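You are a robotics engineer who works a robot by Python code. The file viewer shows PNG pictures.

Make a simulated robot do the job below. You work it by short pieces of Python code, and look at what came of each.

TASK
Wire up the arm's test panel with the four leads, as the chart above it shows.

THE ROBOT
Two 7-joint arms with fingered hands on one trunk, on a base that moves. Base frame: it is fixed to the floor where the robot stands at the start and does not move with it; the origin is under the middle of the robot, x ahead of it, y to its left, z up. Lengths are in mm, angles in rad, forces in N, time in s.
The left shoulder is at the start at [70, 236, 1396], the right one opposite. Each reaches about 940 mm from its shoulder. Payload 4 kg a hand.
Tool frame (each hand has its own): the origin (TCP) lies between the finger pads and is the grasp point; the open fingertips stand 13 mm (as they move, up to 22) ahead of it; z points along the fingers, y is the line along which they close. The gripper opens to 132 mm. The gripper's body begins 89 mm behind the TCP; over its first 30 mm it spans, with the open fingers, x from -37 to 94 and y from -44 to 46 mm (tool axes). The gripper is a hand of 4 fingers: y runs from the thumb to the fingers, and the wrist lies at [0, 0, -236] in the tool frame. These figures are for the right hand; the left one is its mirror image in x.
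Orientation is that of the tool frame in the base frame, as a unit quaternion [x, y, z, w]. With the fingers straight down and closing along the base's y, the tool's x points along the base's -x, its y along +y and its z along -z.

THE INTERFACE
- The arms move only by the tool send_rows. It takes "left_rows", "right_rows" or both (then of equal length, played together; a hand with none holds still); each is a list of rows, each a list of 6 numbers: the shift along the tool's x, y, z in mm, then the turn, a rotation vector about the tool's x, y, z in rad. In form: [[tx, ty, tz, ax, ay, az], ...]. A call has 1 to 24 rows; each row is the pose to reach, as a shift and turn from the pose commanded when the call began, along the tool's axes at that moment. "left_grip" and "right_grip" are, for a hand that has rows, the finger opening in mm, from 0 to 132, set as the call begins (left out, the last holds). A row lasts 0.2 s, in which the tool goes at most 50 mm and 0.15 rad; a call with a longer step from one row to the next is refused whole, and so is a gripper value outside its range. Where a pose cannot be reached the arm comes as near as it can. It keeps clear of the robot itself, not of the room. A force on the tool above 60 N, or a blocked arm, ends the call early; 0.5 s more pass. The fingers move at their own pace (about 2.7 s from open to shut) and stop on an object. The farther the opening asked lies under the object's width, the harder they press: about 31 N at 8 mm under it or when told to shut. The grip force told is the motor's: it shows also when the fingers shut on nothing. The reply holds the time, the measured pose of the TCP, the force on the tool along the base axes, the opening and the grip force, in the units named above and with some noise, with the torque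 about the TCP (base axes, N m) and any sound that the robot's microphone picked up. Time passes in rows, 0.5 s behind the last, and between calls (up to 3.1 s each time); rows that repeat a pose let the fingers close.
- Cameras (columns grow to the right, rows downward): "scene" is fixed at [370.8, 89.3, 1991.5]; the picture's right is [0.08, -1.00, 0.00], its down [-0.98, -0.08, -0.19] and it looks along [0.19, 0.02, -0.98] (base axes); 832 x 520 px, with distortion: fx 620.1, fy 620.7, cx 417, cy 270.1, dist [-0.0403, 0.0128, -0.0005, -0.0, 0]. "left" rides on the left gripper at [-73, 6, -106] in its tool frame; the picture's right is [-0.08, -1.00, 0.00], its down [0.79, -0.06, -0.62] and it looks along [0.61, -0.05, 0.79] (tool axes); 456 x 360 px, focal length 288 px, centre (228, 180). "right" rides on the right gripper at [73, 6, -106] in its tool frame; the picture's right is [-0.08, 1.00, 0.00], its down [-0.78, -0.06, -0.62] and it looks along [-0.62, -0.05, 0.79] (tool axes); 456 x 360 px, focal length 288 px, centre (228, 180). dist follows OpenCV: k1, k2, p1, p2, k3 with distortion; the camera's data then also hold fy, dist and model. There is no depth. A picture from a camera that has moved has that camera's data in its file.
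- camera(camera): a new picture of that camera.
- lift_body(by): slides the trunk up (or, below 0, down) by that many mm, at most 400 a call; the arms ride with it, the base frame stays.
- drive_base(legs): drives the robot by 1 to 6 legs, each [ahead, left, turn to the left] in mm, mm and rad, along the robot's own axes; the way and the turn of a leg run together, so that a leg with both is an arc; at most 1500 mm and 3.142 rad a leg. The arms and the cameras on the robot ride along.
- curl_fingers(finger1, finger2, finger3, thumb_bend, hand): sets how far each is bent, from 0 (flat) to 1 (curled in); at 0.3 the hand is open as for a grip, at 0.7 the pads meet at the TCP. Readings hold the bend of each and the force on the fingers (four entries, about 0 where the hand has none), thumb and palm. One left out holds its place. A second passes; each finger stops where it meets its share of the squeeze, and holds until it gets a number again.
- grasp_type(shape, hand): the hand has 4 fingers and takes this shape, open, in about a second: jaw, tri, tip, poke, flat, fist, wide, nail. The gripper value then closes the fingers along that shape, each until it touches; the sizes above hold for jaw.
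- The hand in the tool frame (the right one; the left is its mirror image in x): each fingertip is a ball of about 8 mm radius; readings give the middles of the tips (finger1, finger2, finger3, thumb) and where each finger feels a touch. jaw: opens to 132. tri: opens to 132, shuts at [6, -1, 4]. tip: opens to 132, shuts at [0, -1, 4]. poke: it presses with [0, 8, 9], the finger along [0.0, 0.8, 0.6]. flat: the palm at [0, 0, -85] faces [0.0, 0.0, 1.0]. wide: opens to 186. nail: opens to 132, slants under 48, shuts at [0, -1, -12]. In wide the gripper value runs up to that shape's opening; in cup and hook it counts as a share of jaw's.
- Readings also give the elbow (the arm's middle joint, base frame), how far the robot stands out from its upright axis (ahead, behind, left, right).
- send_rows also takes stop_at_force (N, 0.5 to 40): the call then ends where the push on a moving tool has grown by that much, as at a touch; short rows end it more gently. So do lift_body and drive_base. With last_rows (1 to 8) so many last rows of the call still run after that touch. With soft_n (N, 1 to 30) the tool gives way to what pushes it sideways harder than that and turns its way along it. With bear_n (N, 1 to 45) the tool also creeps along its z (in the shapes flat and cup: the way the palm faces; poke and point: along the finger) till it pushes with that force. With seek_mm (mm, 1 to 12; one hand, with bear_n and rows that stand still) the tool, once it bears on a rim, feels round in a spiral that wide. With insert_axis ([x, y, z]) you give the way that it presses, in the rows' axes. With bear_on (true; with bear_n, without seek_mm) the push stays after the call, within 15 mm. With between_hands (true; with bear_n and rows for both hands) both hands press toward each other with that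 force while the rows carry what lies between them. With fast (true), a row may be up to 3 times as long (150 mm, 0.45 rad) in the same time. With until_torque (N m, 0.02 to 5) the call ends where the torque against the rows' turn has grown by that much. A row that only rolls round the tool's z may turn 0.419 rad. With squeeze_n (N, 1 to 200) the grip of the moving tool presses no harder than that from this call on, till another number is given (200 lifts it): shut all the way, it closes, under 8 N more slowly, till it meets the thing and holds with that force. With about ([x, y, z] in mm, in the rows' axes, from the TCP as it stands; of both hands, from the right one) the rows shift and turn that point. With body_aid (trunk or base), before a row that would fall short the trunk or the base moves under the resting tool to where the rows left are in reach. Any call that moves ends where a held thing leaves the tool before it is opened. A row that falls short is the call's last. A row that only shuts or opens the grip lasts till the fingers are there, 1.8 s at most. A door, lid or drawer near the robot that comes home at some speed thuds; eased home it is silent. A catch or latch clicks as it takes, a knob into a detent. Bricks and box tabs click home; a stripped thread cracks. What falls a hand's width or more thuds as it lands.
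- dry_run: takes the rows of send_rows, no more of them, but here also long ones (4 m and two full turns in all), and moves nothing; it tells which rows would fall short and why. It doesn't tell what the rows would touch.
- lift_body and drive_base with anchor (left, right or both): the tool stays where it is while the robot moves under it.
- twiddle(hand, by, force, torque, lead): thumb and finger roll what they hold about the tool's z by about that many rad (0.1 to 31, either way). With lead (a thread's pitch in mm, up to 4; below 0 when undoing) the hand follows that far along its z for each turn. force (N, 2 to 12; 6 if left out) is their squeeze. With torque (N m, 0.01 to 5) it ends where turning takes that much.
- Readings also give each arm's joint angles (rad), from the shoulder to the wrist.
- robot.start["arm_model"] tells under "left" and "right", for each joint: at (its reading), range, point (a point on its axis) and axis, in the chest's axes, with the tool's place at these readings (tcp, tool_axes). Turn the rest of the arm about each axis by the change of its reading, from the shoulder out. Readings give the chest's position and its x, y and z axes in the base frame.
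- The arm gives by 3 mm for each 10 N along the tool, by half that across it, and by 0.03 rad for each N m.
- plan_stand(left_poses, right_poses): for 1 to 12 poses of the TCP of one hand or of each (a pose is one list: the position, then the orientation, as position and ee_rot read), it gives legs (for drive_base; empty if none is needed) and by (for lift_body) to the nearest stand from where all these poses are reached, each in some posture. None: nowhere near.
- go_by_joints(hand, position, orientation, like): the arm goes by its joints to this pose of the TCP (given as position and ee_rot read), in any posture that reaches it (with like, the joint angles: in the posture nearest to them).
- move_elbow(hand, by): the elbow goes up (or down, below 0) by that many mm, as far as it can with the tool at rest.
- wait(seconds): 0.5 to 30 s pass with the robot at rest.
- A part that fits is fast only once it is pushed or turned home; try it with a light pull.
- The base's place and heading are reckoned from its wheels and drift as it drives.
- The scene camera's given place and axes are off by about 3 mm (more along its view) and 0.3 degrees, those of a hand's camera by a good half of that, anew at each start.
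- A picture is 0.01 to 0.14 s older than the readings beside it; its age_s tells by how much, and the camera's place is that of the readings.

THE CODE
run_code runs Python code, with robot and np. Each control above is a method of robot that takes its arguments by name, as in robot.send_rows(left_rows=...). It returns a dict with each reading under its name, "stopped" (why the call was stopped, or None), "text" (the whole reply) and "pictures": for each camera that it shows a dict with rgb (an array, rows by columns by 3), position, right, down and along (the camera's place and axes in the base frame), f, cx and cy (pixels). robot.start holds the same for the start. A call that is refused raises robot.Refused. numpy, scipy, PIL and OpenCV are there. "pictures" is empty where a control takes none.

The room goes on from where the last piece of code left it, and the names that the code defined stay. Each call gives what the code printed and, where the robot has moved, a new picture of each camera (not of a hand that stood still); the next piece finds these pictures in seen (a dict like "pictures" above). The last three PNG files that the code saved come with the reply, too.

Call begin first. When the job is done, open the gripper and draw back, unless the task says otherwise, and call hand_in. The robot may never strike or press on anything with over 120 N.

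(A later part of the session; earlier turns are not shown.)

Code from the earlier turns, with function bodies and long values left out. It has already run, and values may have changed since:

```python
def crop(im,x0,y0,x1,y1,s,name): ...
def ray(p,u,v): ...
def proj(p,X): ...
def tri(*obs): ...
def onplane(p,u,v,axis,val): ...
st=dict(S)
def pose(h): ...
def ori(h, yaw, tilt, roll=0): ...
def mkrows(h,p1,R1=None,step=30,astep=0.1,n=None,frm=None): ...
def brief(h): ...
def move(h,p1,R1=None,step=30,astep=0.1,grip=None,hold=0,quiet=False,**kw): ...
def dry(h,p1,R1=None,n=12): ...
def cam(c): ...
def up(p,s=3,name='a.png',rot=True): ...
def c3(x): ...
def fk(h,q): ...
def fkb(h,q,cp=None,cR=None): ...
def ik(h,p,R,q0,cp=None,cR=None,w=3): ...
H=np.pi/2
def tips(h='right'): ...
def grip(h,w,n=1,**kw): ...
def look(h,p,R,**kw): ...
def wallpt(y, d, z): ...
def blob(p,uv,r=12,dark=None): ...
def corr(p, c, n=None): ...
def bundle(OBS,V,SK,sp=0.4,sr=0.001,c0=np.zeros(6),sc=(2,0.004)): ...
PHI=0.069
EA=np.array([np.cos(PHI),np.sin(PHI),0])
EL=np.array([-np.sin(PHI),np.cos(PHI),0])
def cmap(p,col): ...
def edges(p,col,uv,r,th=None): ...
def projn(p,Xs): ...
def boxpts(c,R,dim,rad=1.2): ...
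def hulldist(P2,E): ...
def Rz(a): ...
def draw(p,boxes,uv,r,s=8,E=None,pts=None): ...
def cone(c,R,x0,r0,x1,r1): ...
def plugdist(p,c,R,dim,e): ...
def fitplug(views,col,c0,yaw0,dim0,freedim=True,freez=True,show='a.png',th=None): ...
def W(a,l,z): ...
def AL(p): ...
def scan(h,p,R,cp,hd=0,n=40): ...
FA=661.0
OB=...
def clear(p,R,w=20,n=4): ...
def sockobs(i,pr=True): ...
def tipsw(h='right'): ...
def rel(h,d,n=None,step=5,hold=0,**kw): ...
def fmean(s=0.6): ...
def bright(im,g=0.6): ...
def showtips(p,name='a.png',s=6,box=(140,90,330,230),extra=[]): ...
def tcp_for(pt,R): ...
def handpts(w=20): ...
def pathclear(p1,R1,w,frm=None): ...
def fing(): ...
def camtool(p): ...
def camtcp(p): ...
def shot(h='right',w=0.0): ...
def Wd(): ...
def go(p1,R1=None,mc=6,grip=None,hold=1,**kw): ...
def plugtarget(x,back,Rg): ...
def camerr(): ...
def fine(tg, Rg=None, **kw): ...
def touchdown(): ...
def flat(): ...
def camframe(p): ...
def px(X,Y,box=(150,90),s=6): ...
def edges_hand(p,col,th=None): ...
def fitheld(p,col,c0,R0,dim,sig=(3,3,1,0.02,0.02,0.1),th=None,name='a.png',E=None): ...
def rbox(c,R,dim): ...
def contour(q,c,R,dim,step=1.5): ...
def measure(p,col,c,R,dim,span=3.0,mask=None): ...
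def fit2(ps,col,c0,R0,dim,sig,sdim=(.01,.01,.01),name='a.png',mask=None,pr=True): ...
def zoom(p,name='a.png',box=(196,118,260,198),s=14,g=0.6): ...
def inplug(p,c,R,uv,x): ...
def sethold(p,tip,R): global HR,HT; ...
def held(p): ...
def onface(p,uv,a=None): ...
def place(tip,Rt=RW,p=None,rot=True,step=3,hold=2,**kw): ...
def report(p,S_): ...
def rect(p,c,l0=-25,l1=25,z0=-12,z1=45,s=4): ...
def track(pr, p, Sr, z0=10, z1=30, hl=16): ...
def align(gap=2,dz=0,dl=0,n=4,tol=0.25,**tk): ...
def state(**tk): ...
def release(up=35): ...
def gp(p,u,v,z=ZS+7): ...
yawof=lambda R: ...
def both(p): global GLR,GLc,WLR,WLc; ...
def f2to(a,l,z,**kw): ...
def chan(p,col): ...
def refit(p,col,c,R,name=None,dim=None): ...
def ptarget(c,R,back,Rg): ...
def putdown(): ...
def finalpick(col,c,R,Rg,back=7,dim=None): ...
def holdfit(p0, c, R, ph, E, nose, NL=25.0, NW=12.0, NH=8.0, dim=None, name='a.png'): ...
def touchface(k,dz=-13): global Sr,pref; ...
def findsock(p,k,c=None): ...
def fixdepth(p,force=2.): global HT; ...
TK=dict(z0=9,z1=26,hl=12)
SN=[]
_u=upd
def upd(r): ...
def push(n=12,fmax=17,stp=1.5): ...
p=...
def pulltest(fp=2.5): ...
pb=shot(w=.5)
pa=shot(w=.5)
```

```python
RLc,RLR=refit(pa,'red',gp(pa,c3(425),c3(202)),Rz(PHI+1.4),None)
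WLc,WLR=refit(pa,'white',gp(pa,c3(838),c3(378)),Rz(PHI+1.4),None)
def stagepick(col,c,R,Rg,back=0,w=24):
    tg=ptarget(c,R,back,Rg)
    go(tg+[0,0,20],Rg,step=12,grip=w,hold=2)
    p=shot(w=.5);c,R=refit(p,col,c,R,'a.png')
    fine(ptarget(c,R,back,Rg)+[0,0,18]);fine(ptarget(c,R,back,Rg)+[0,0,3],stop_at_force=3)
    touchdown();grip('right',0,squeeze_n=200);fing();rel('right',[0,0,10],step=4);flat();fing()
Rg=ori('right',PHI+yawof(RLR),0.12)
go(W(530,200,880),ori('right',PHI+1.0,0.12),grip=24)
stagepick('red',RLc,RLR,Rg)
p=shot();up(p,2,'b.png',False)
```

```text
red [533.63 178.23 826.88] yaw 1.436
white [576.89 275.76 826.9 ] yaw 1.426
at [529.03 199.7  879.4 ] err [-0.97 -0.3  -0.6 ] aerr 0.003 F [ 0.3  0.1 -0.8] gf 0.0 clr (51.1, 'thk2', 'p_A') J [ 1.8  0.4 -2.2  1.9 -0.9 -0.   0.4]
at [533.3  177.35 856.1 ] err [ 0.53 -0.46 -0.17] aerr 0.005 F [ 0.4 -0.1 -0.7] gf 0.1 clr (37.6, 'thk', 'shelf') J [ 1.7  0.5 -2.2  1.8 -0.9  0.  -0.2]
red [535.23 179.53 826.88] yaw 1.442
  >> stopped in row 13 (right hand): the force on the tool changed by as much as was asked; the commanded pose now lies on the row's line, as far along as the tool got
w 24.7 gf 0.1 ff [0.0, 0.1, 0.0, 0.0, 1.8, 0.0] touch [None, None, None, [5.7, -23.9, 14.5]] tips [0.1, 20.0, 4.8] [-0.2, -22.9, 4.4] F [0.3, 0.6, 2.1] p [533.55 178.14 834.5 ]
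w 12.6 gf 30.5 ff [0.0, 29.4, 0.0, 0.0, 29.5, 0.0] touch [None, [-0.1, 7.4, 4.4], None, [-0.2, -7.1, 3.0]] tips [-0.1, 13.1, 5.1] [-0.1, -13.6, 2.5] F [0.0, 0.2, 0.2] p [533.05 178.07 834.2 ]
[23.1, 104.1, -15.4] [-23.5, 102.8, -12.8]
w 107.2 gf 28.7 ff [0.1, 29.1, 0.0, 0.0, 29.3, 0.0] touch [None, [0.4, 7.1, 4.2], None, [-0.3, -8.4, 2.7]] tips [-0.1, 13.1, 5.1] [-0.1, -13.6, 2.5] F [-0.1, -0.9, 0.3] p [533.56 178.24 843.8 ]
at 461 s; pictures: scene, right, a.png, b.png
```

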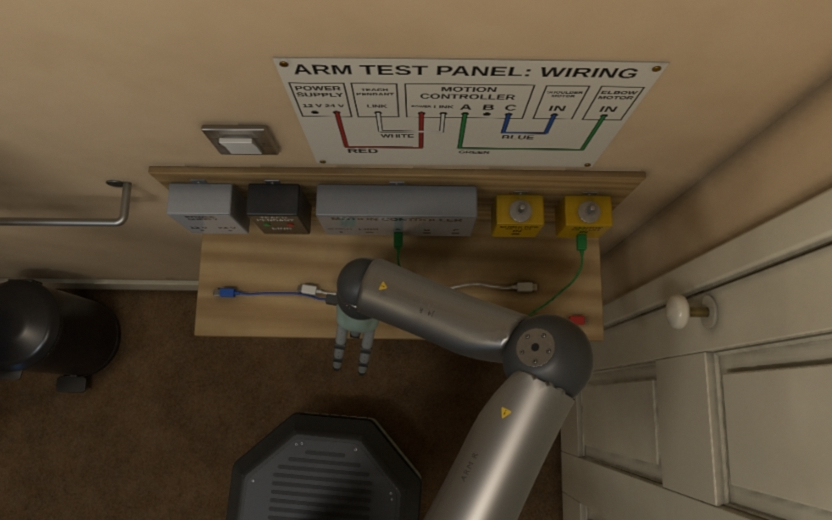

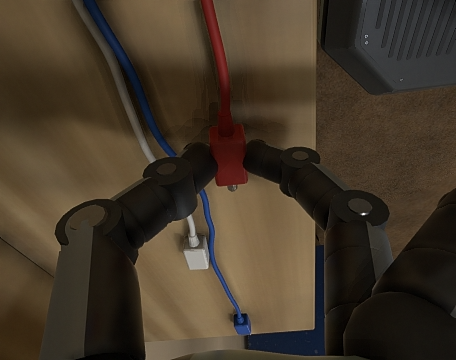

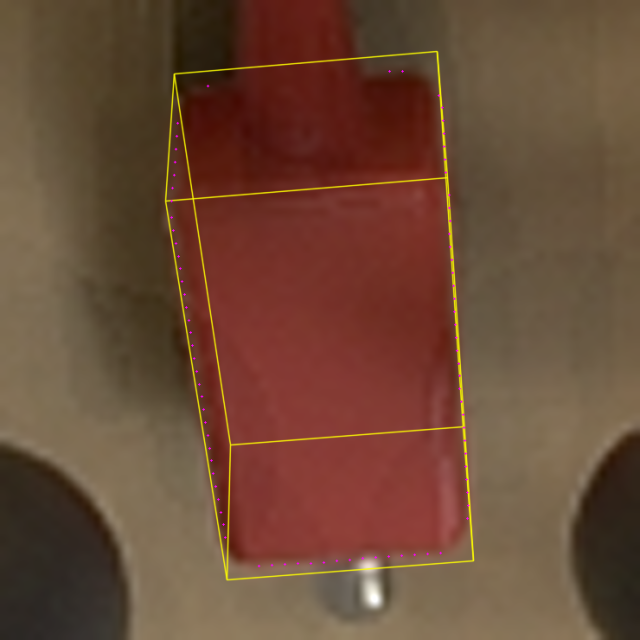

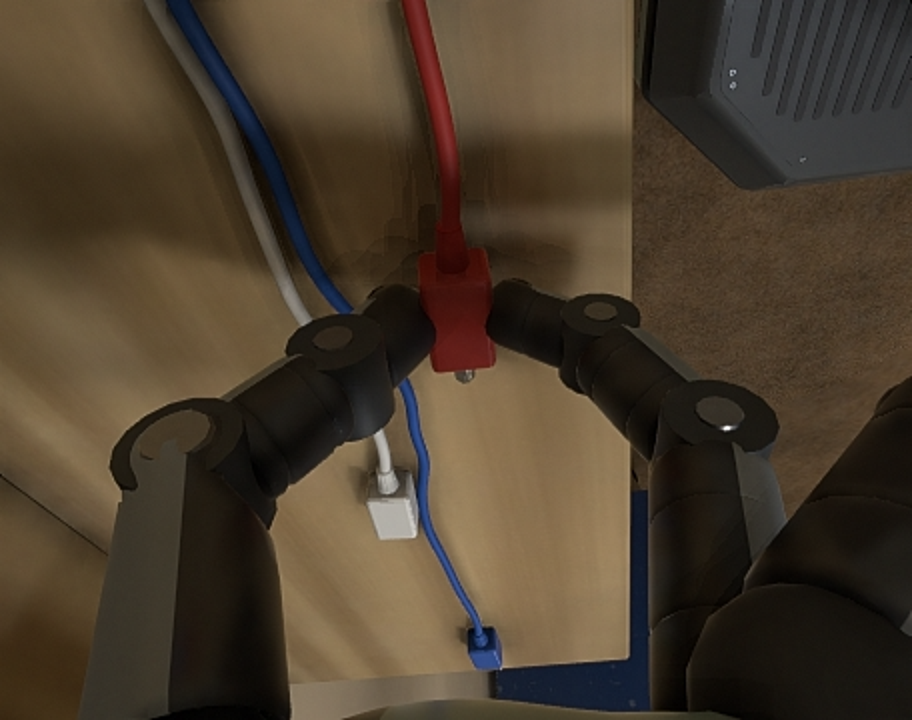

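```python
go(W(520,290,842),ori('right',PHI+1.55,0.12),step=12)
go(W(517,390,842),ori('right',PHI+1.55,0.12),step=12)
putdown()
go(W(540,330,890),ori('right',PHI+1.2,0.2),grip=26)
pa=shot(w=.5);up(pa,2,'a.png',False)
```

```text
at [519.28 289.29 842.6 ] err [-0.72 -0.71  0.6 ] aerr 0.007 F [-0.2 -1.2 -0.8] gf 29.3 clr (23.3, 'thk', 'shelf') J [ 1.6  0.2 -2.1  1.7 -1.  -0.  -0.1]
at [518.68 390.87 841.7 ] err [ 1.68  0.87 -0.3 ] aerr 0.008 F [-0.1 -0.4  0.2] gf 29.1 clr (23.3, 'thk', 'shelf') J [ 1.6 -0.  -2.   1.5 -1.   0.  -0. ]
Traceback (most recent call last):
  File "code80", line 4, in <module>
    putdown()
    ~~~~~~~^^
  File "code67", line 3, in putdown
    rel('right',[0,0,-12],step=0.5,stop_at_force=2.5);fmean();fing()
    ~~~^^^^^^^^^^^^^^^^^^^^^^^^^^^^^^^^^^^^^^^^^^^^^^
  File "code26", line 6, in rel
    return upd(robot.send_rows(**{h+'_rows':rows},**kw))
               ~~~~~~~~~~~~~~~^^^^^^^^^^^^^^^^^^^^^^^^^
Refused: the rows must be a list of 1 to 24 entries
at 466 s; pictures: scene, right
```

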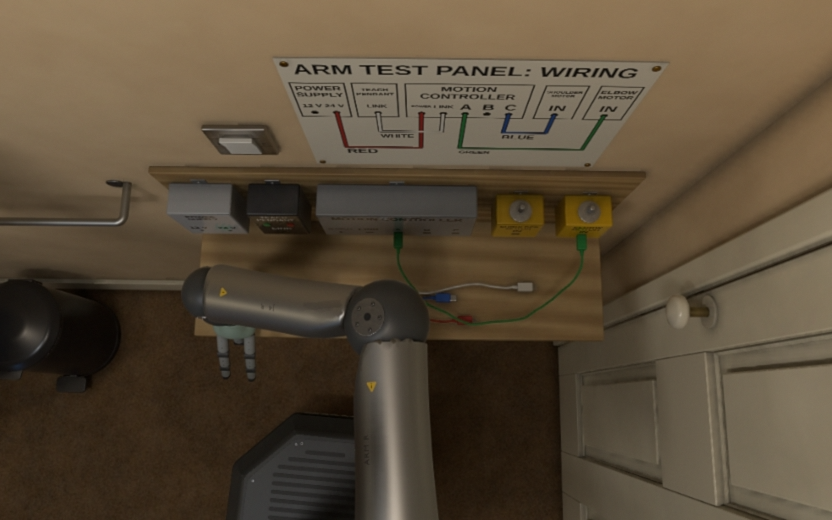

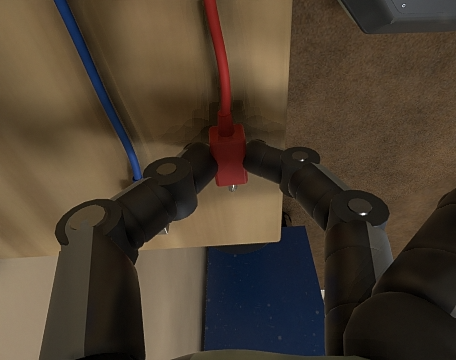

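```python
def rel(h,d,n=None,step=5,hold=0,**kw):
    p,R=pose(h);d=np.array(d,float)
    if n is None:n=int(min(24-hold,max(1,np.ceil(np.linalg.norm(d)/step-1e-6))))
    rows=mkrows(h,p+d,R,n=n);rows+=[rows[-1]]*hold
    return upd(robot.send_rows(**{h+'_rows':rows},**kw))
putdown()
Rg=ori('right',PHI+1.35,0.3)
go(ptarget(WLc,WLR,0,Rg)+[0,0,22],Rg,grip=26,step=15)
pa=shot(w=.5);up(pa,2,'b.png',False);WLc,WLR=refit(pa,'white',WLc,WLR,'a.png')
```

```text
>> stopped in row 18 (right hand): the force on the tool changed by as much as was asked; the commanded pose now lies on the row's line, as far along as the tool got
w 107.2 gf 29.2 ff [0.0, 29.3, 0.0, 0.0, 29.7, 0.1] touch [None, [0.0, 7.5, 4.1], None, [-0.4, -8.4, 3.1]] tips [-0.1, 13.1, 5.1] [-0.1, -13.6, 2.5] F [0.3, 0.8, 1.1] p [517.82 389.93 833.8 ]
  >> stopped in row 2 (right hand): the held thing left the tool; the commanded pose is now the measured one
at [576.53 275.01 857.6 ] err [ 0.71  0.34 -0.5 ] aerr 0.004 F [ 0.2 -0.3  1.2] gf 0.2 clr (17.3, 'thk', 'shelf') J [ 1.6  0.4 -2.   1.7 -0.9  0.  -0.2]
white [577.95 276.18 826.91] yaw 1.439
at 476 s; pictures: scene, right, b.png, a.png
```

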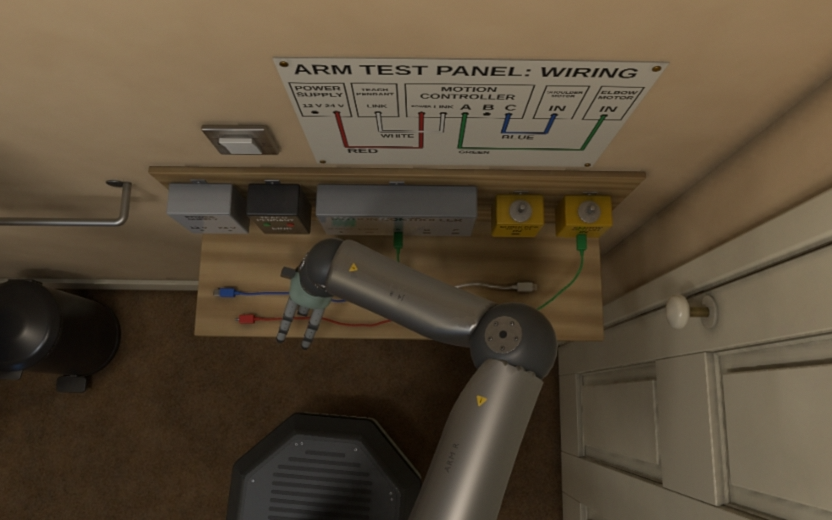

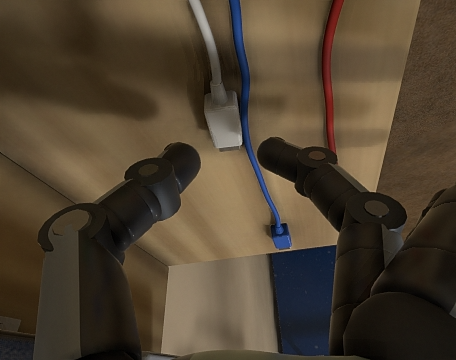

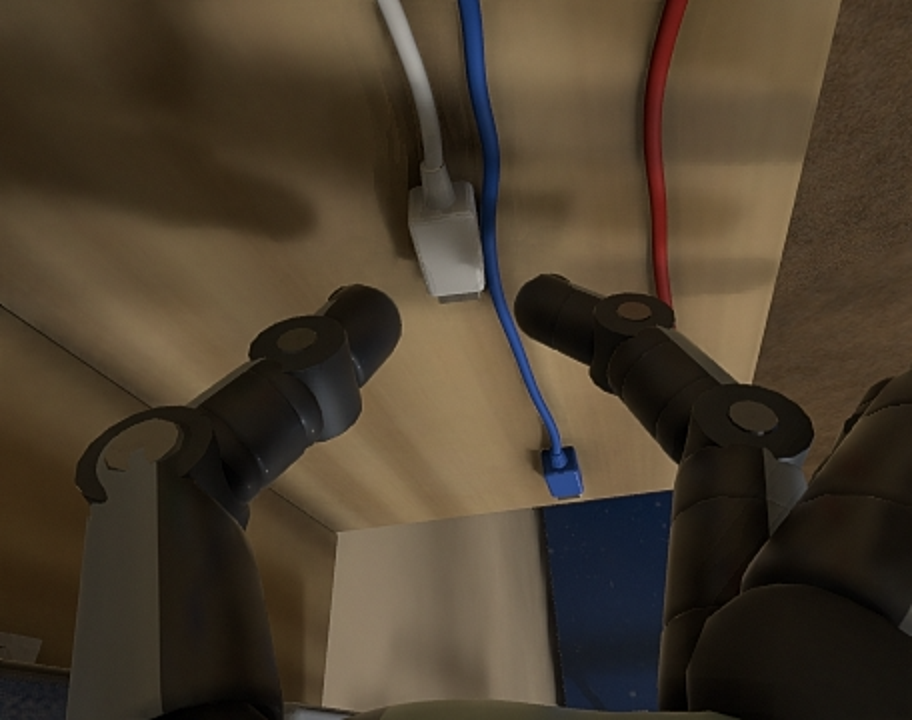

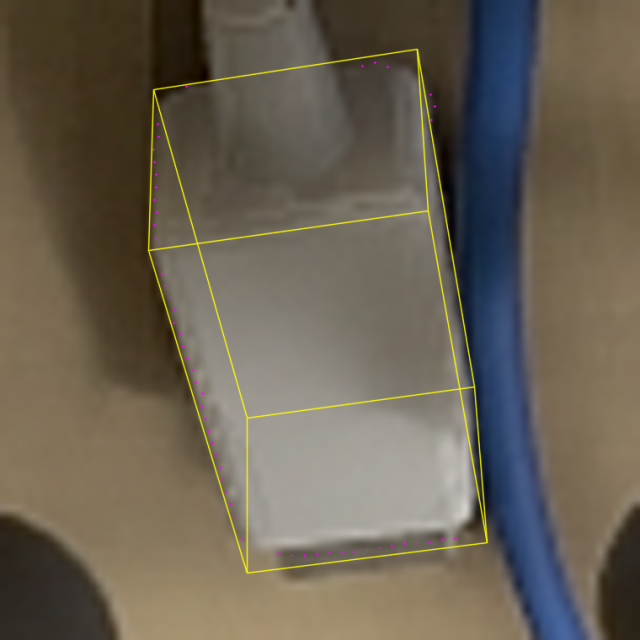

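```python
def liftoff(h=25):
    z=pose('right')[0][2]+h
    for i in range(3):
        d=z-pose('right')[0][2]
        if d<3:break
        rel('right',[0,0,d],step=6)
def putdown():
    rel('right',[0,0,-12],step=0.5,stop_at_force=2.5);fmean();fing()
    grip('right',26);grip('right',26,2);liftoff()
def nudge(col,c,R,Rg,dist,back=-1,sgn=-1):
    lat=Rg[:,1]
    fine(ptarget(c,R,back,Rg)+[0,0,16],Rg);fine(ptarget(c,R,back,Rg)+[0,0,3.3],stop_at_force=3)
    rel('right',sgn*(dist+5)*lat,step=1.5,stop_at_force=4);rel('right',-sgn*4*lat,step=2)
    p=shot(w=.5);zoom(p,'b.png',box=(150,60,330,200),s=5)
    return refit(p,col,c+sgn*dist*lat,R,'a.png')
Rg=ori('right',PHI+1.42,0.3)
WLc,WLR=nudge('white',WLc,WLR,Rg,18)
```

```text
white [596.37 275.01 826.91] yaw 1.43
at 483 s; pictures: scene, right, b.png, a.png
```

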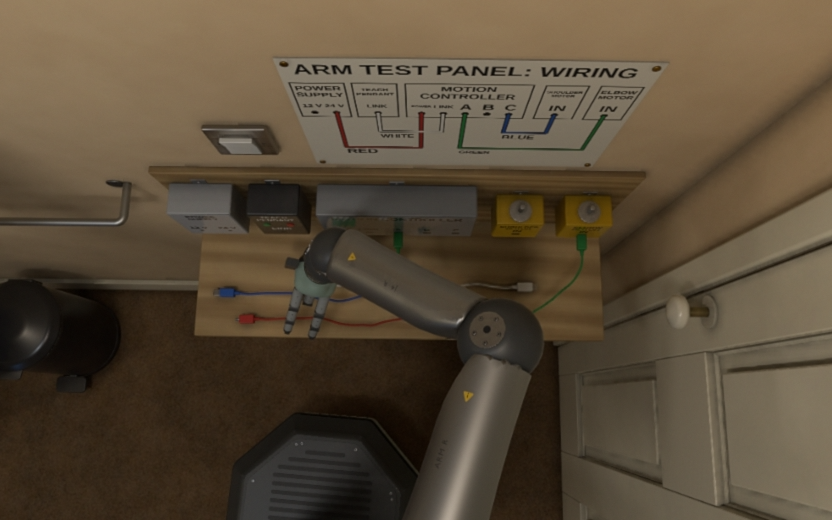

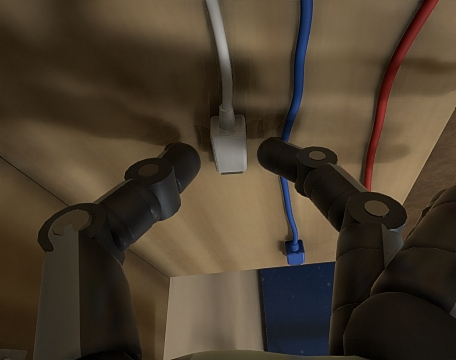

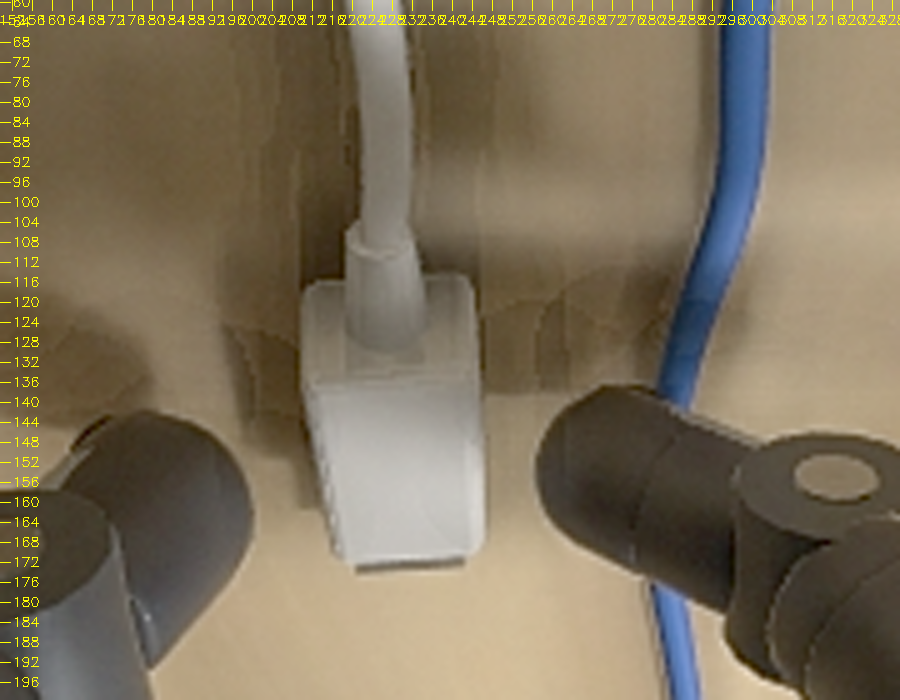

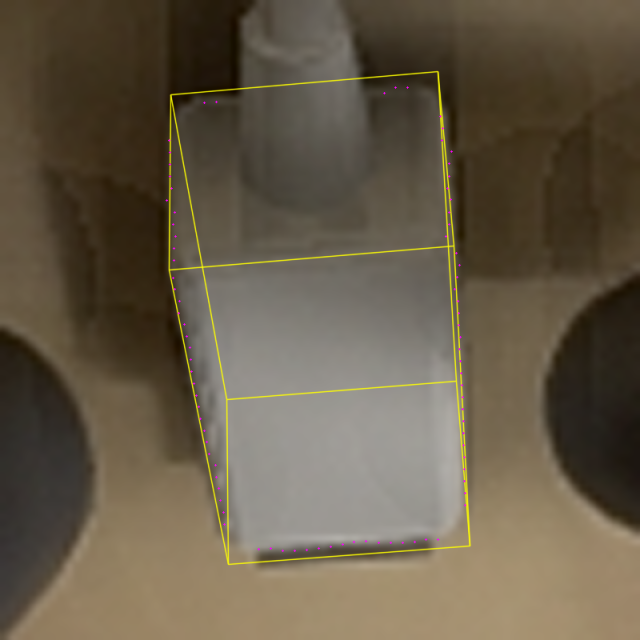

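```python
rel('right',-2*Rg[:,1],n=1)
touchdown();grip('right',0,squeeze_n=200);fing();rel('right',[0,0,10],step=4);flat();fing()
go(W(620,300,846),ori('right',PHI+0.9,0.3),step=8,astep=0.05,mc=5)
go(W(635,370,846),ori('right',PHI+0.7,0.3),step=8,astep=0.05,mc=5)
go(W(615,385,843),ori('right',PHI+1.0,0.3),step=8,astep=0.05,mc=5)
putdown()
go(W(560,330,900),ori('right',PHI+0.4,0.3),mc=3)
go(W(520,180,920),ori('right',PHI-0.9,0.3),grip=70)
pa=shot(w=.5);up(pa,3,'a.png',False)
```

```text
>> stopped in row 14 (right hand): the force on the tool changed by as much as was asked; the commanded pose now lies on the row's line, as far along as the tool got
w 27.7 gf 0.1 ff [0.0, 0.1, 0.0, 0.1, 2.1, 0.0] touch [None, None, None, [6.5, -24.7, 14.5]] tips [0.3, 21.6, 4.2] [-0.5, -23.0, 2.8] F [-0.7, -1.8, 2.1] p [599.12 271.14 835.7 ]
w 10.6 gf 16.4 ff [0.0, 28.2, 0.0, 0.0, 29.1, 0.1] touch [None, [-0.4, 8.9, 5.3], None, [0.3, -6.9, 2.5]] tips [-0.2, 13.1, 5.1] [0.0, -12.9, 2.9] F [1.2, 0.4, 1.4] p [598.81 270.96 835.3 ]
[23.0, 102.6, -12.5] [-23.3, 100.1, -9.5]
w 106.3 gf 14.0 ff [0.1, 13.7, 0.0, 0.1, 13.7, 0.0] touch [None, [0.3, 8.3, 5.1], None, [0.3, -7.8, 4.1]] tips [-0.2, 13.1, 5.1] [-0.1, -13.6, 3.4] F [-0.5, 1.1, -0.8] p [598.06 271.81 844.6 ]
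Traceback (most recent call last):
  File "code83", line 4, in <module>
    go(W(620,300,846),ori('right',PHI+0.9,0.3),step=8,astep=0.05,mc=5)
    ~~^^^^^^^^^^^^^^^^^^^^^^^^^^^^^^^^^^^^^^^^^^^^^^^^^^^^^^^^^^^^^^^^
  File "code39", line 14, in go
    if c[0]<mc:raise RuntimeError(f'clearance {c}')
               ^^^^^^^^^^^^^^^^^^^^^^^^^^^^^^^^^^^^
RuntimeError: clearance (-4.3, 'body', 'pend', np.float64(1.0))
at 493 s; pictures: scene, right
```

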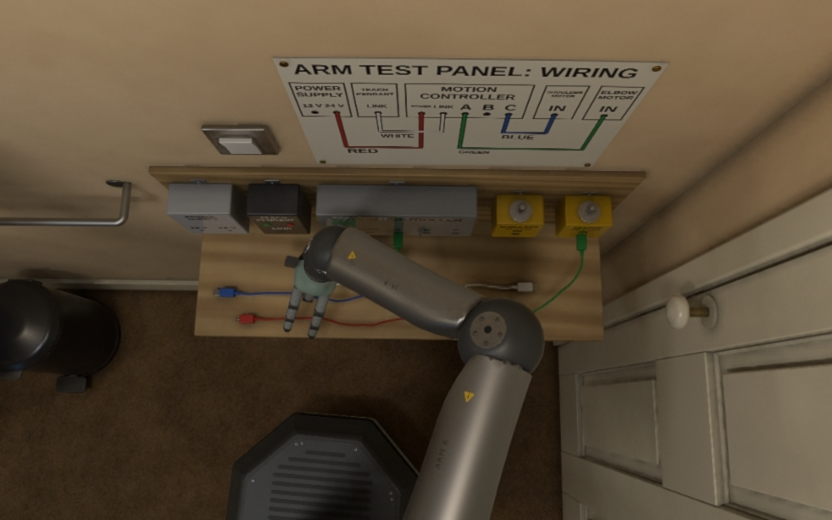

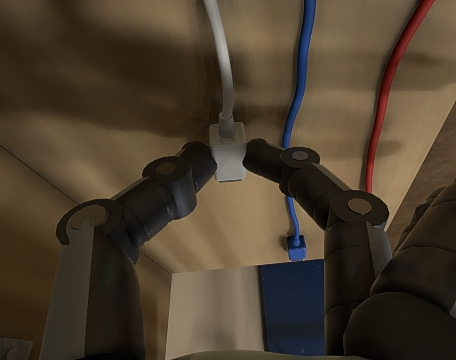

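```python
for a,y,t,r in [(620,1.0,.55,0),(635,.8,.6,0),(645,.6,.6,0),(612,1.3,.4,-.1),(610,1.2,.3,-.05),(603,1.2,.3,0)]:
    print(a,y,t,r,clear(W(a,330,850),ori('right',PHI+y,t,r),14,2))
go(W(603,290,852),ori('right',PHI+1.1,0.55),step=8,astep=0.05,mc=3)
go(W(632,350,852),ori('right',PHI+0.75,0.6),step=8,astep=0.05,mc=4)
go(W(606,385,848),ori('right',PHI+1.1,0.55),step=8,astep=0.05,mc=4)
go(W(603,390,843),ori('right',PHI+1.2,0.32),step=8,astep=0.05,mc=3)
putdown()
go(W(560,330,900),ori('right',PHI+0.4,0.3),mc=3)
go(W(520,180,920),ori('right',PHI-0.9,0.3),grip=70)
pa=shot(w=.5);up(pa,3,'a.png',False)
```

```text
620 1.0 0.55 0 [(6.2, 'thk3', 'pend'), (7.1, 'body', 'pend')]
635 0.8 0.6 0 [(3.7, 'body', 'pend'), (6.3, 'thk3', 'pend')]
645 0.6 0.6 0 [(3.0, 'body', 'pend'), (7.9, 'thk3', 'pend')]
612 1.3 0.4 -0.1 [(-1.2, 'thk3', 'pend'), (10.2, 'body', 'pend')]
610 1.2 0.3 -0.05 [(-0.9, 'thk3', 'pend'), (5.4, 'body', 'pend')]
603 1.2 0.3 0 [(3.4, 'thk3', 'pend'), (7.7, 'body', 'pend')]
at [603.32 289.89 853.3 ] err [ 0.32 -0.11  1.3 ] aerr 0.007 F [ 0.1 -0.3 -0.7] gf 13.9 clr (9.6, 'thk3', 'pend') J [ 1.5  0.5 -2.   1.7 -0.6 -0.1 -0.1]
at [632.4  352.44 850.7 ] err [ 0.4   2.44 -1.3 ] aerr 0.009 F [ 0.6  0.5 -0.1] gf 13.5 clr (9.0, 'body', 'pend') J [ 1.4  0.4 -1.9  1.7 -0.6 -0.4  0.3]
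at [606.47 383.3  848.3 ] err [ 0.47 -1.7   0.3 ] aerr 0.008 F [-0.3  0.7 -0.1] gf 13.4 clr (8.4, 'body', 'pend') J [ 1.4  0.3 -1.9  1.6 -0.6 -0.2  0. ]
at [602.27 389.3  843.2 ] err [-0.73 -0.7   0.2 ] aerr 0.007 F [-0.5 -0.5 -0.5] gf 13.7 clr (7.8, 'thk3', 'pend') J [ 1.5  0.1 -1.9  1.4 -0.9 -0.   0.1]
  >> stopped in row 18 (right hand): the force on the tool changed by as much as was asked; the commanded pose now lies on the row's line, as far along as the tool got
w 106.3 gf 13.5 ff [0.1, 13.8, 0.1, 0.1, 13.6, 0.0] touch [None, [-0.4, 7.7, 5.9], None, [-0.2, -7.4, 3.9]] tips [-0.2, 13.1, 5.1] [-0.1, -13.6, 3.4] F [-0.1, 0.0, 0.4] p [601.61 388.45 836.1 ]
at [559.87 328.38 900.3 ] err [-0.13 -1.62  0.3 ] aerr 0.004 F [ 0.8 -0.1 -0.3] gf 0.0 clr (6.9, 'thk3', 'pend') J [ 1.6  0.2 -1.8  1.8 -1.2 -0.3  1.1]
at [519.82 181.09 917.9 ] err [-0.18  1.09 -2.1 ] aerr 0.006 F [-0.5 -0.2  0.7] gf 0.1 clr (37.5, 'sp', 'pend') J [ 1.9  0.2 -2.1  2.  -1.3 -0.1  2.5]
at 516 s; pictures: scene, right, a.png
```

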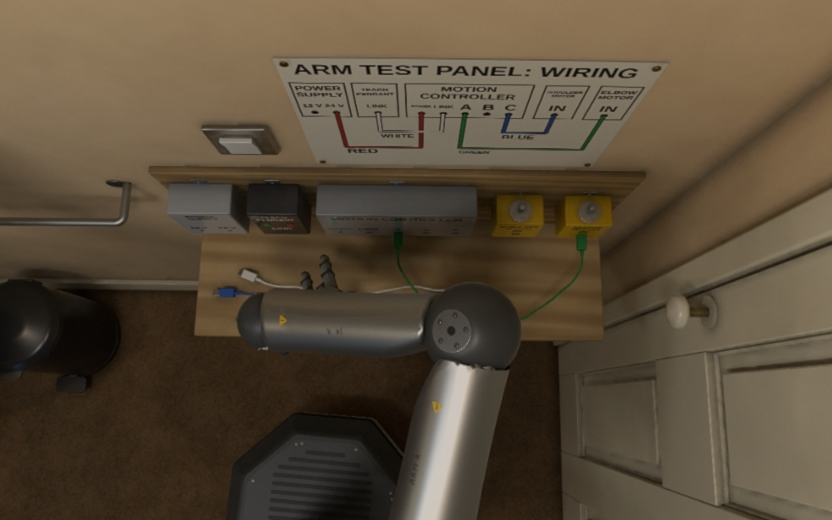

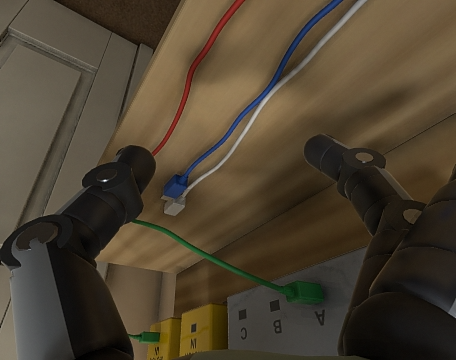

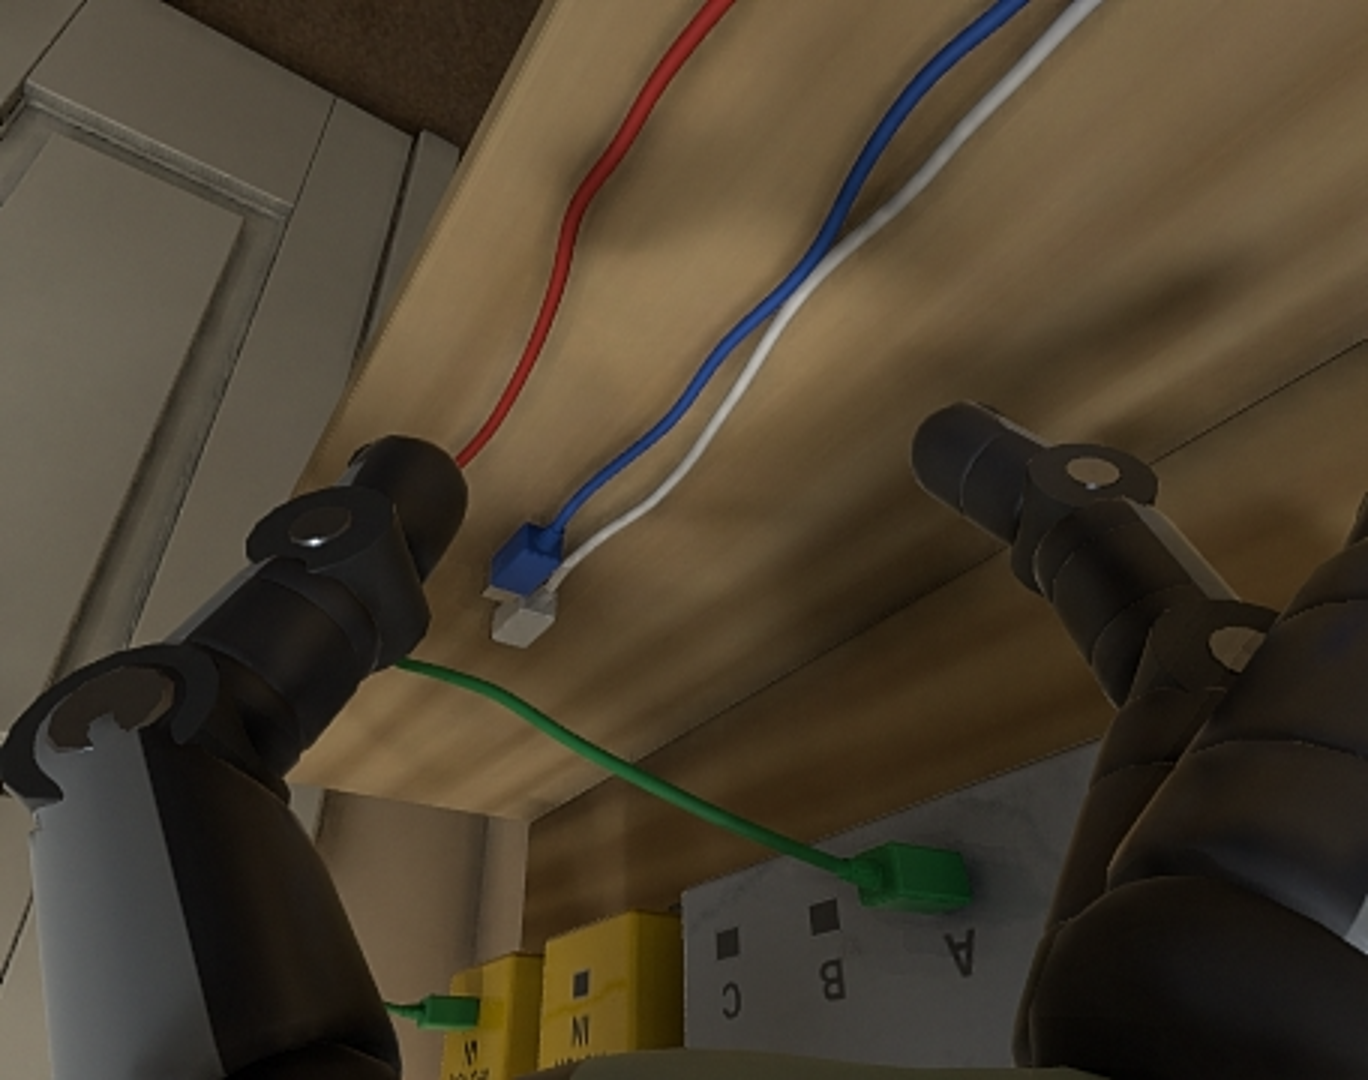

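```python
go(W(540,330,910),ori('right',PHI+0.3,0.3),grip=40)
go(W(565,440,880),ori('right',PHI+1.3,0.3),grip=24)
pa=shot(w=.5);up(pa,2,'b.png',False)
BLc,BLR=refit(pa,'blue',W(573,443,827),Rz(PHI+H),'a.png')
```

```text
at [541.93 331.22 910.8 ] err [1.93 1.22 0.8 ] aerr 0.009 F [ 0.2 -0.1  0.3] gf 0.1 clr (38.7, 'sp', 'pend') J [ 1.9  0.1 -2.1  1.9 -1.  -0.2  1.4]
at [564.11 439.05 879.7 ] err [-0.89 -0.95 -0.3 ] aerr 0.007 F [ 0.3 -0.4 -0.5] gf 0.1 clr (34.3, 'thk2', 'ps') J [ 1.8 -0.1 -2.2  1.5 -0.6  0.2  0.3]
blue [571.34 441.3  826.89] yaw 1.479
at 522 s; pictures: scene, right, b.png, a.png
```

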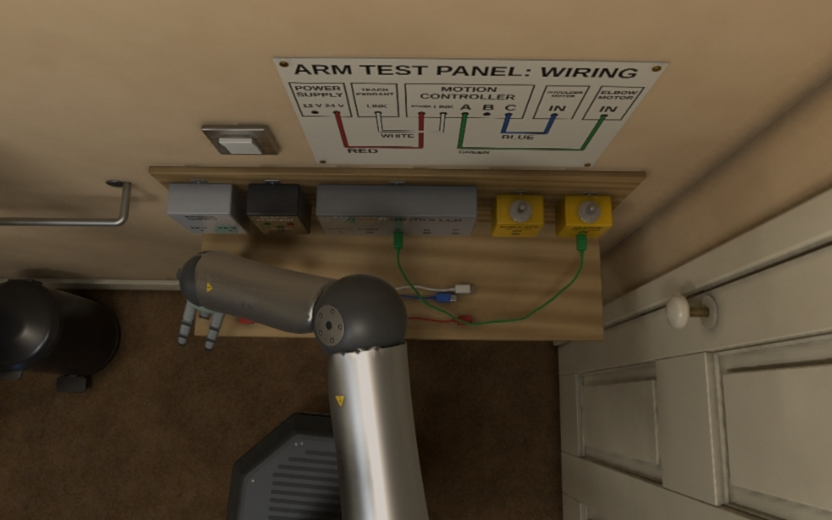

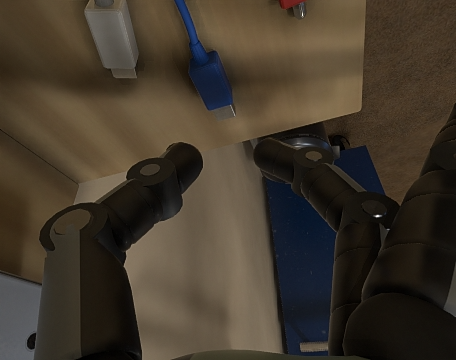

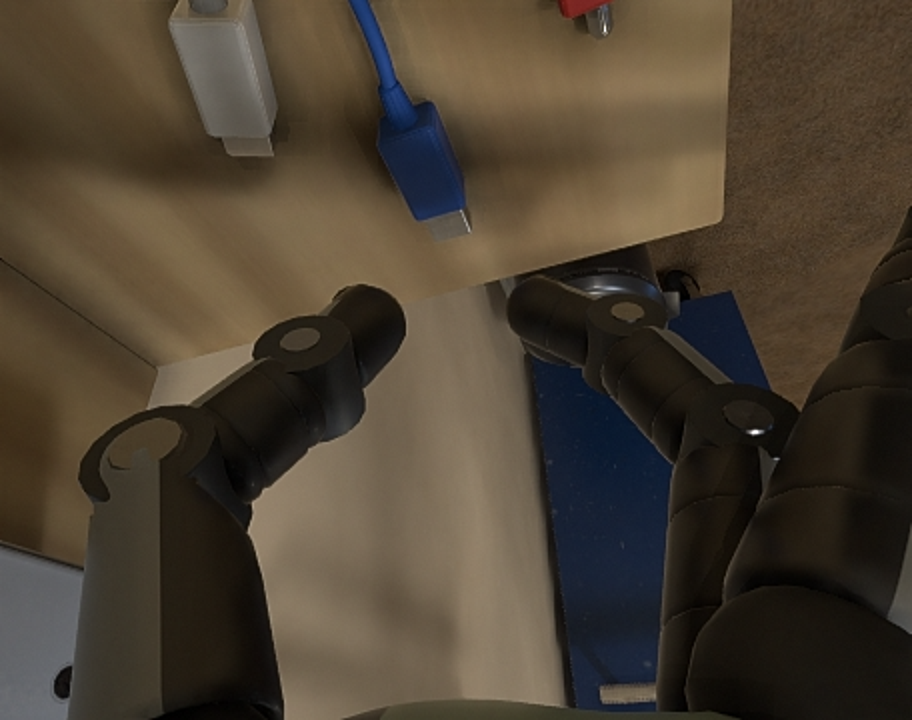

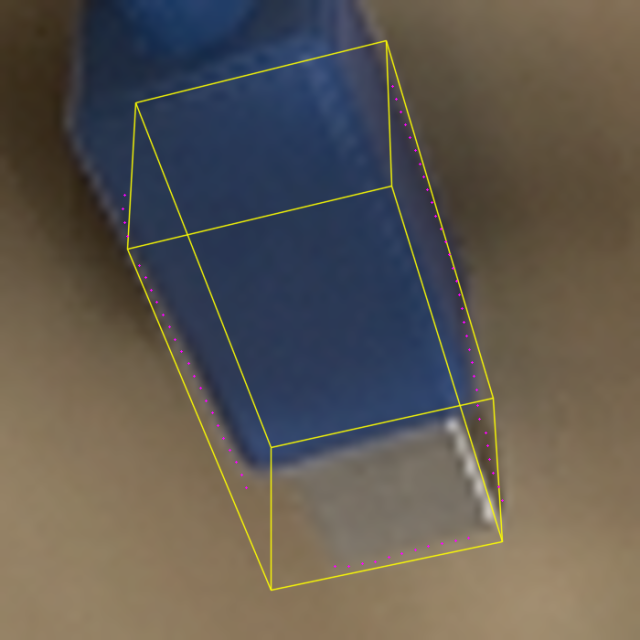

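```python
BLc,BLR=refit(pa,'blue',gp(pa,211,82),Rz(PHI+H),'c.png')
Rg=ori('right',PHI+min(yawof(BLR),1.5),0.4)
stagepick('blue',BLc,BLR,Rg)
dry('right',W(540,560,880),ori('right',PHI+1.6,0.4))
```

```text
blue [570.53 432.07 826.86] yaw 1.547
at [569.63 430.45 856.4 ] err [0.02 0.03 0.45] aerr 0.009 F [ 0.3 -0.8 -0.5] gf 0.0 clr (31.2, 'wr2', 'pend') J [ 1.7 -0.  -2.2  1.5 -0.5  0.2  0. ]
blue [570.26 433.08 826.87] yaw 1.555
  >> stopped in row 10 (right hand): the force on the tool changed by as much as was asked; the commanded pose now lies on the row's line, as far along as the tool got
w 23.4 gf 0.1 ff [0.1, 0.1, 0.0, 0.0, 1.5, 0.1] touch [None, None, None, [6.6, -24.4, 15.8]] tips [0.4, 19.8, 4.5] [0.0, -20.9, 4.5] F [-0.9, 0.0, 1.9] p [567.7  431.49 836.5 ]
w 11.8 gf 15.1 ff [0.0, 23.4, 0.0, 0.0, 23.6, 0.1] touch [None, [-0.4, 9.2, 4.4], None, [0.3, -7.2, 3.4]] tips [0.6, 12.7, 4.4] [0.1, -14.1, 2.8] F [-0.8, 0.0, 0.4] p [567.71 431.59 836.  ]
[23.2, 99.9, -9.6] [-22.7, 103.5, -12.3]
w 102.5 gf 13.3 ff [0.1, 13.1, 0.0, 0.1, 13.2, 0.1] touch [None, [0.1, 8.2, 5.2], None, [0.1, -8.0, 2.2]] tips [0.6, 12.7, 4.4] [0.1, -14.1, 2.8] F [0.2, -0.1, -0.5] p [568.77 431.01 844.8 ]
every row is in reach
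right fingertips at the last pose, as now bent (base frame): [[402.0, 561.0, 880.0], [485.0, 597.0, 876.0], [393.0, 601.0, 901.0], [512.0, 599.0, 877.0]]
at 533 s; pictures: scene, right, c.png, a.png
```

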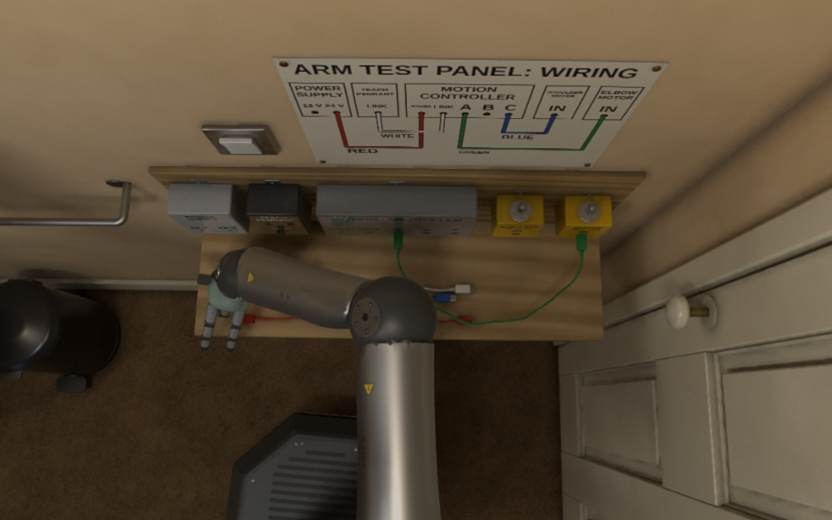

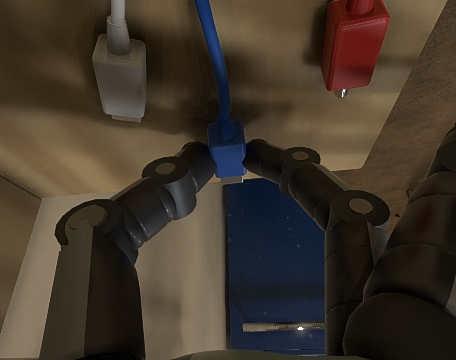

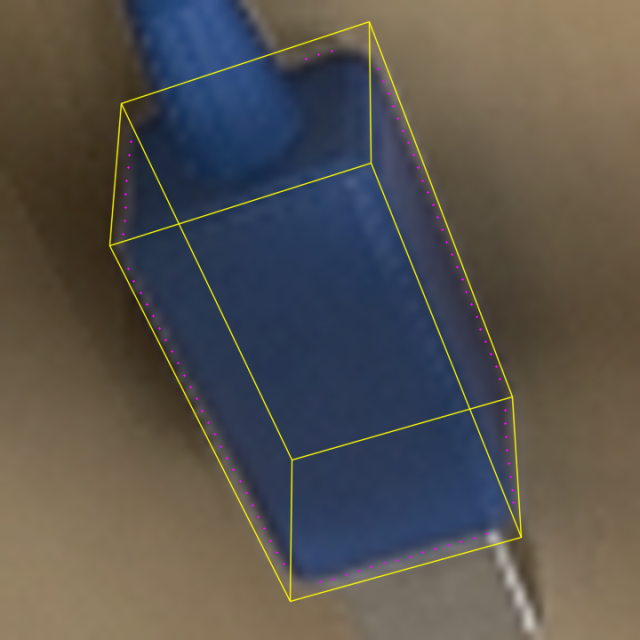

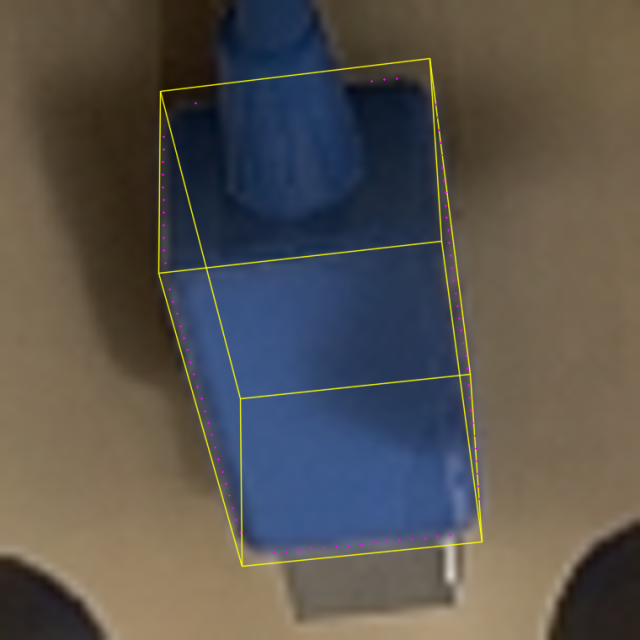

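```python
OB['rail']=([625,520,930],[720,1300,1100])
go(W(540,450,900),ori('right',PHI+1.6,0.4),step=10)
go(W(535,550,900),ori('right',PHI+1.6,0.4),step=10)
ps=cam('scene');crop(ps['rgb'],150,220,520,345,4,'b.png')
```

```text
at [539.01 451.51 900.3 ] err [-0.99  1.51  0.3 ] aerr 0.004 F [-0.3  0.3 -0.4] gf 12.8 clr (26.9, 'thk', 'shelf') J [ 1.8 -0.  -2.2  1.6 -0.6  0.2  0. ]
at [535.16 549.51 899.6 ] err [ 0.16 -0.49 -0.4 ] aerr 0.003 F [-0.3  0.   0.1] gf 13.2 clr (23.0, 'thk2', 'rail') J [ 1.7 -0.3 -2.1  1.3 -0.6  0.3  0.1]
at 538 s; pictures: scene, right, b.png
```

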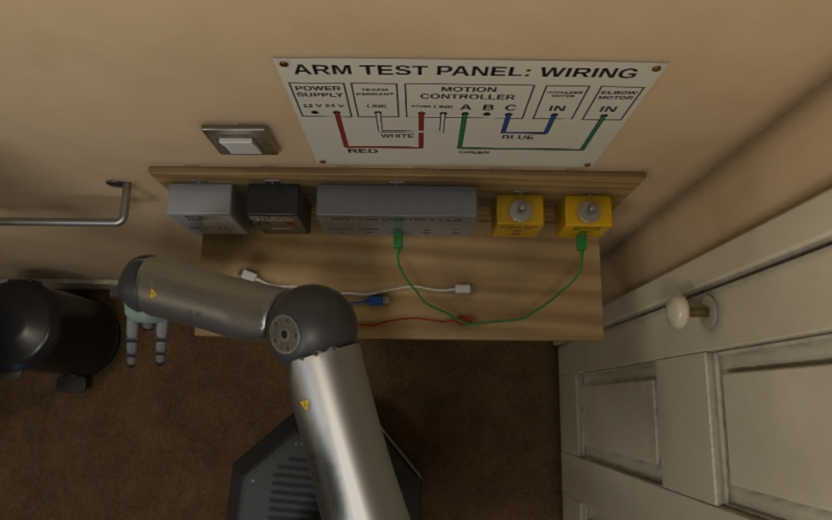

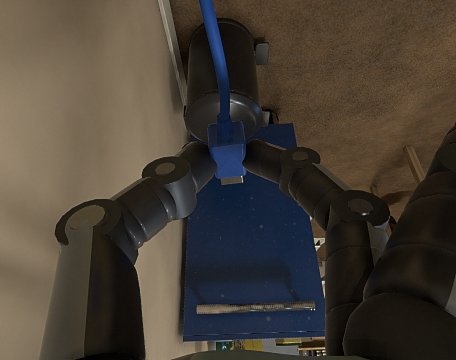

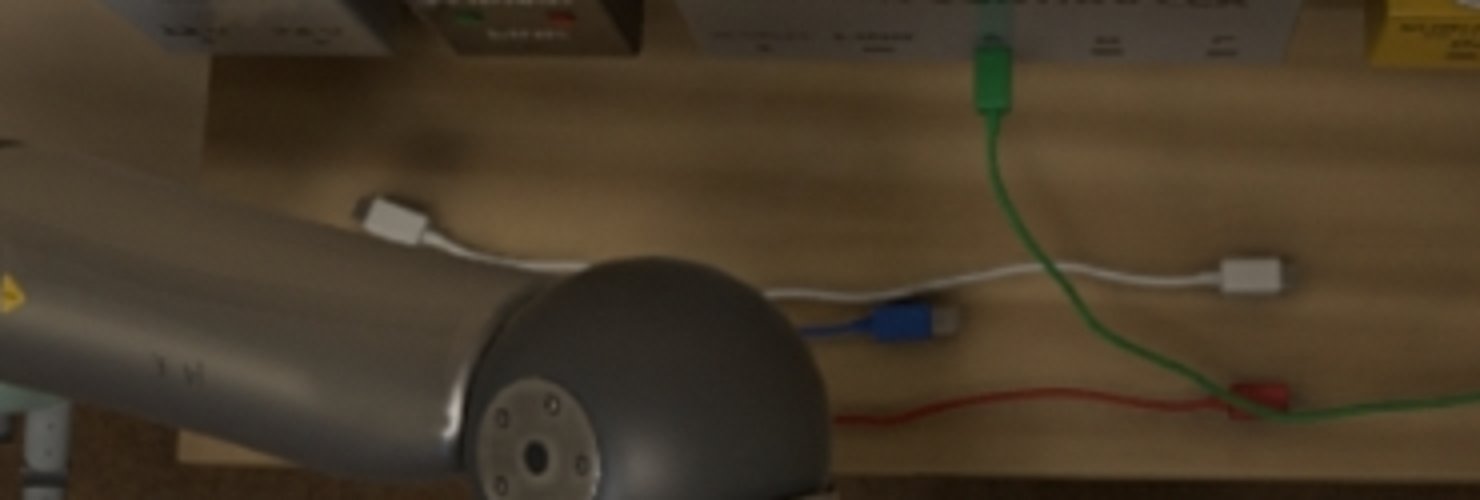

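```python
Rp=ori('right',PHI+0.35,0.4)
for a in(630,640,650):print(clear(W(a,452,852),Rp,26,2))
go(W(570,510,875),ori('right',PHI+1.0,0.4),step=8,astep=0.05)
go(W(630,455,850),Rp,step=8,astep=0.05,mc=4)
pa=shot(w=.5);up(pa,2,'a.png',False)
ps=cam('scene');crop(ps['rgb'],150,220,520,345,4,'b.png')
```

```text
[(13.7, 'spk2', 'rail'), (16.0, 'body', 'ps')]
[(6.0, 'body', 'ps'), (8.1, 'spk2', 'rail')]
[(-4.0, 'body', 'ps'), (6.5, 'spk2', 'rail')]
at [568.23 508.73 873.8 ] err [-1.77 -1.27 -1.2 ] aerr 0.007 F [-0.5  0.7 -0.2] gf 12.9 clr (17.0, 'thk2', 'rail') J [ 1.6 -0.2 -2.   1.4 -0.8 -0.1  0.5]
at [631.17 456.47 850.3 ] err [1.17 1.47 0.3 ] aerr 0.005 F [-0.1 -0.6  0.6] gf 12.6 clr (14.3, 'spk2', 'rail') J [ 1.5 -0.2 -2.   1.2 -1.  -0.3  1. ]
at 545 s; pictures: scene, right, a.png, b.png
```

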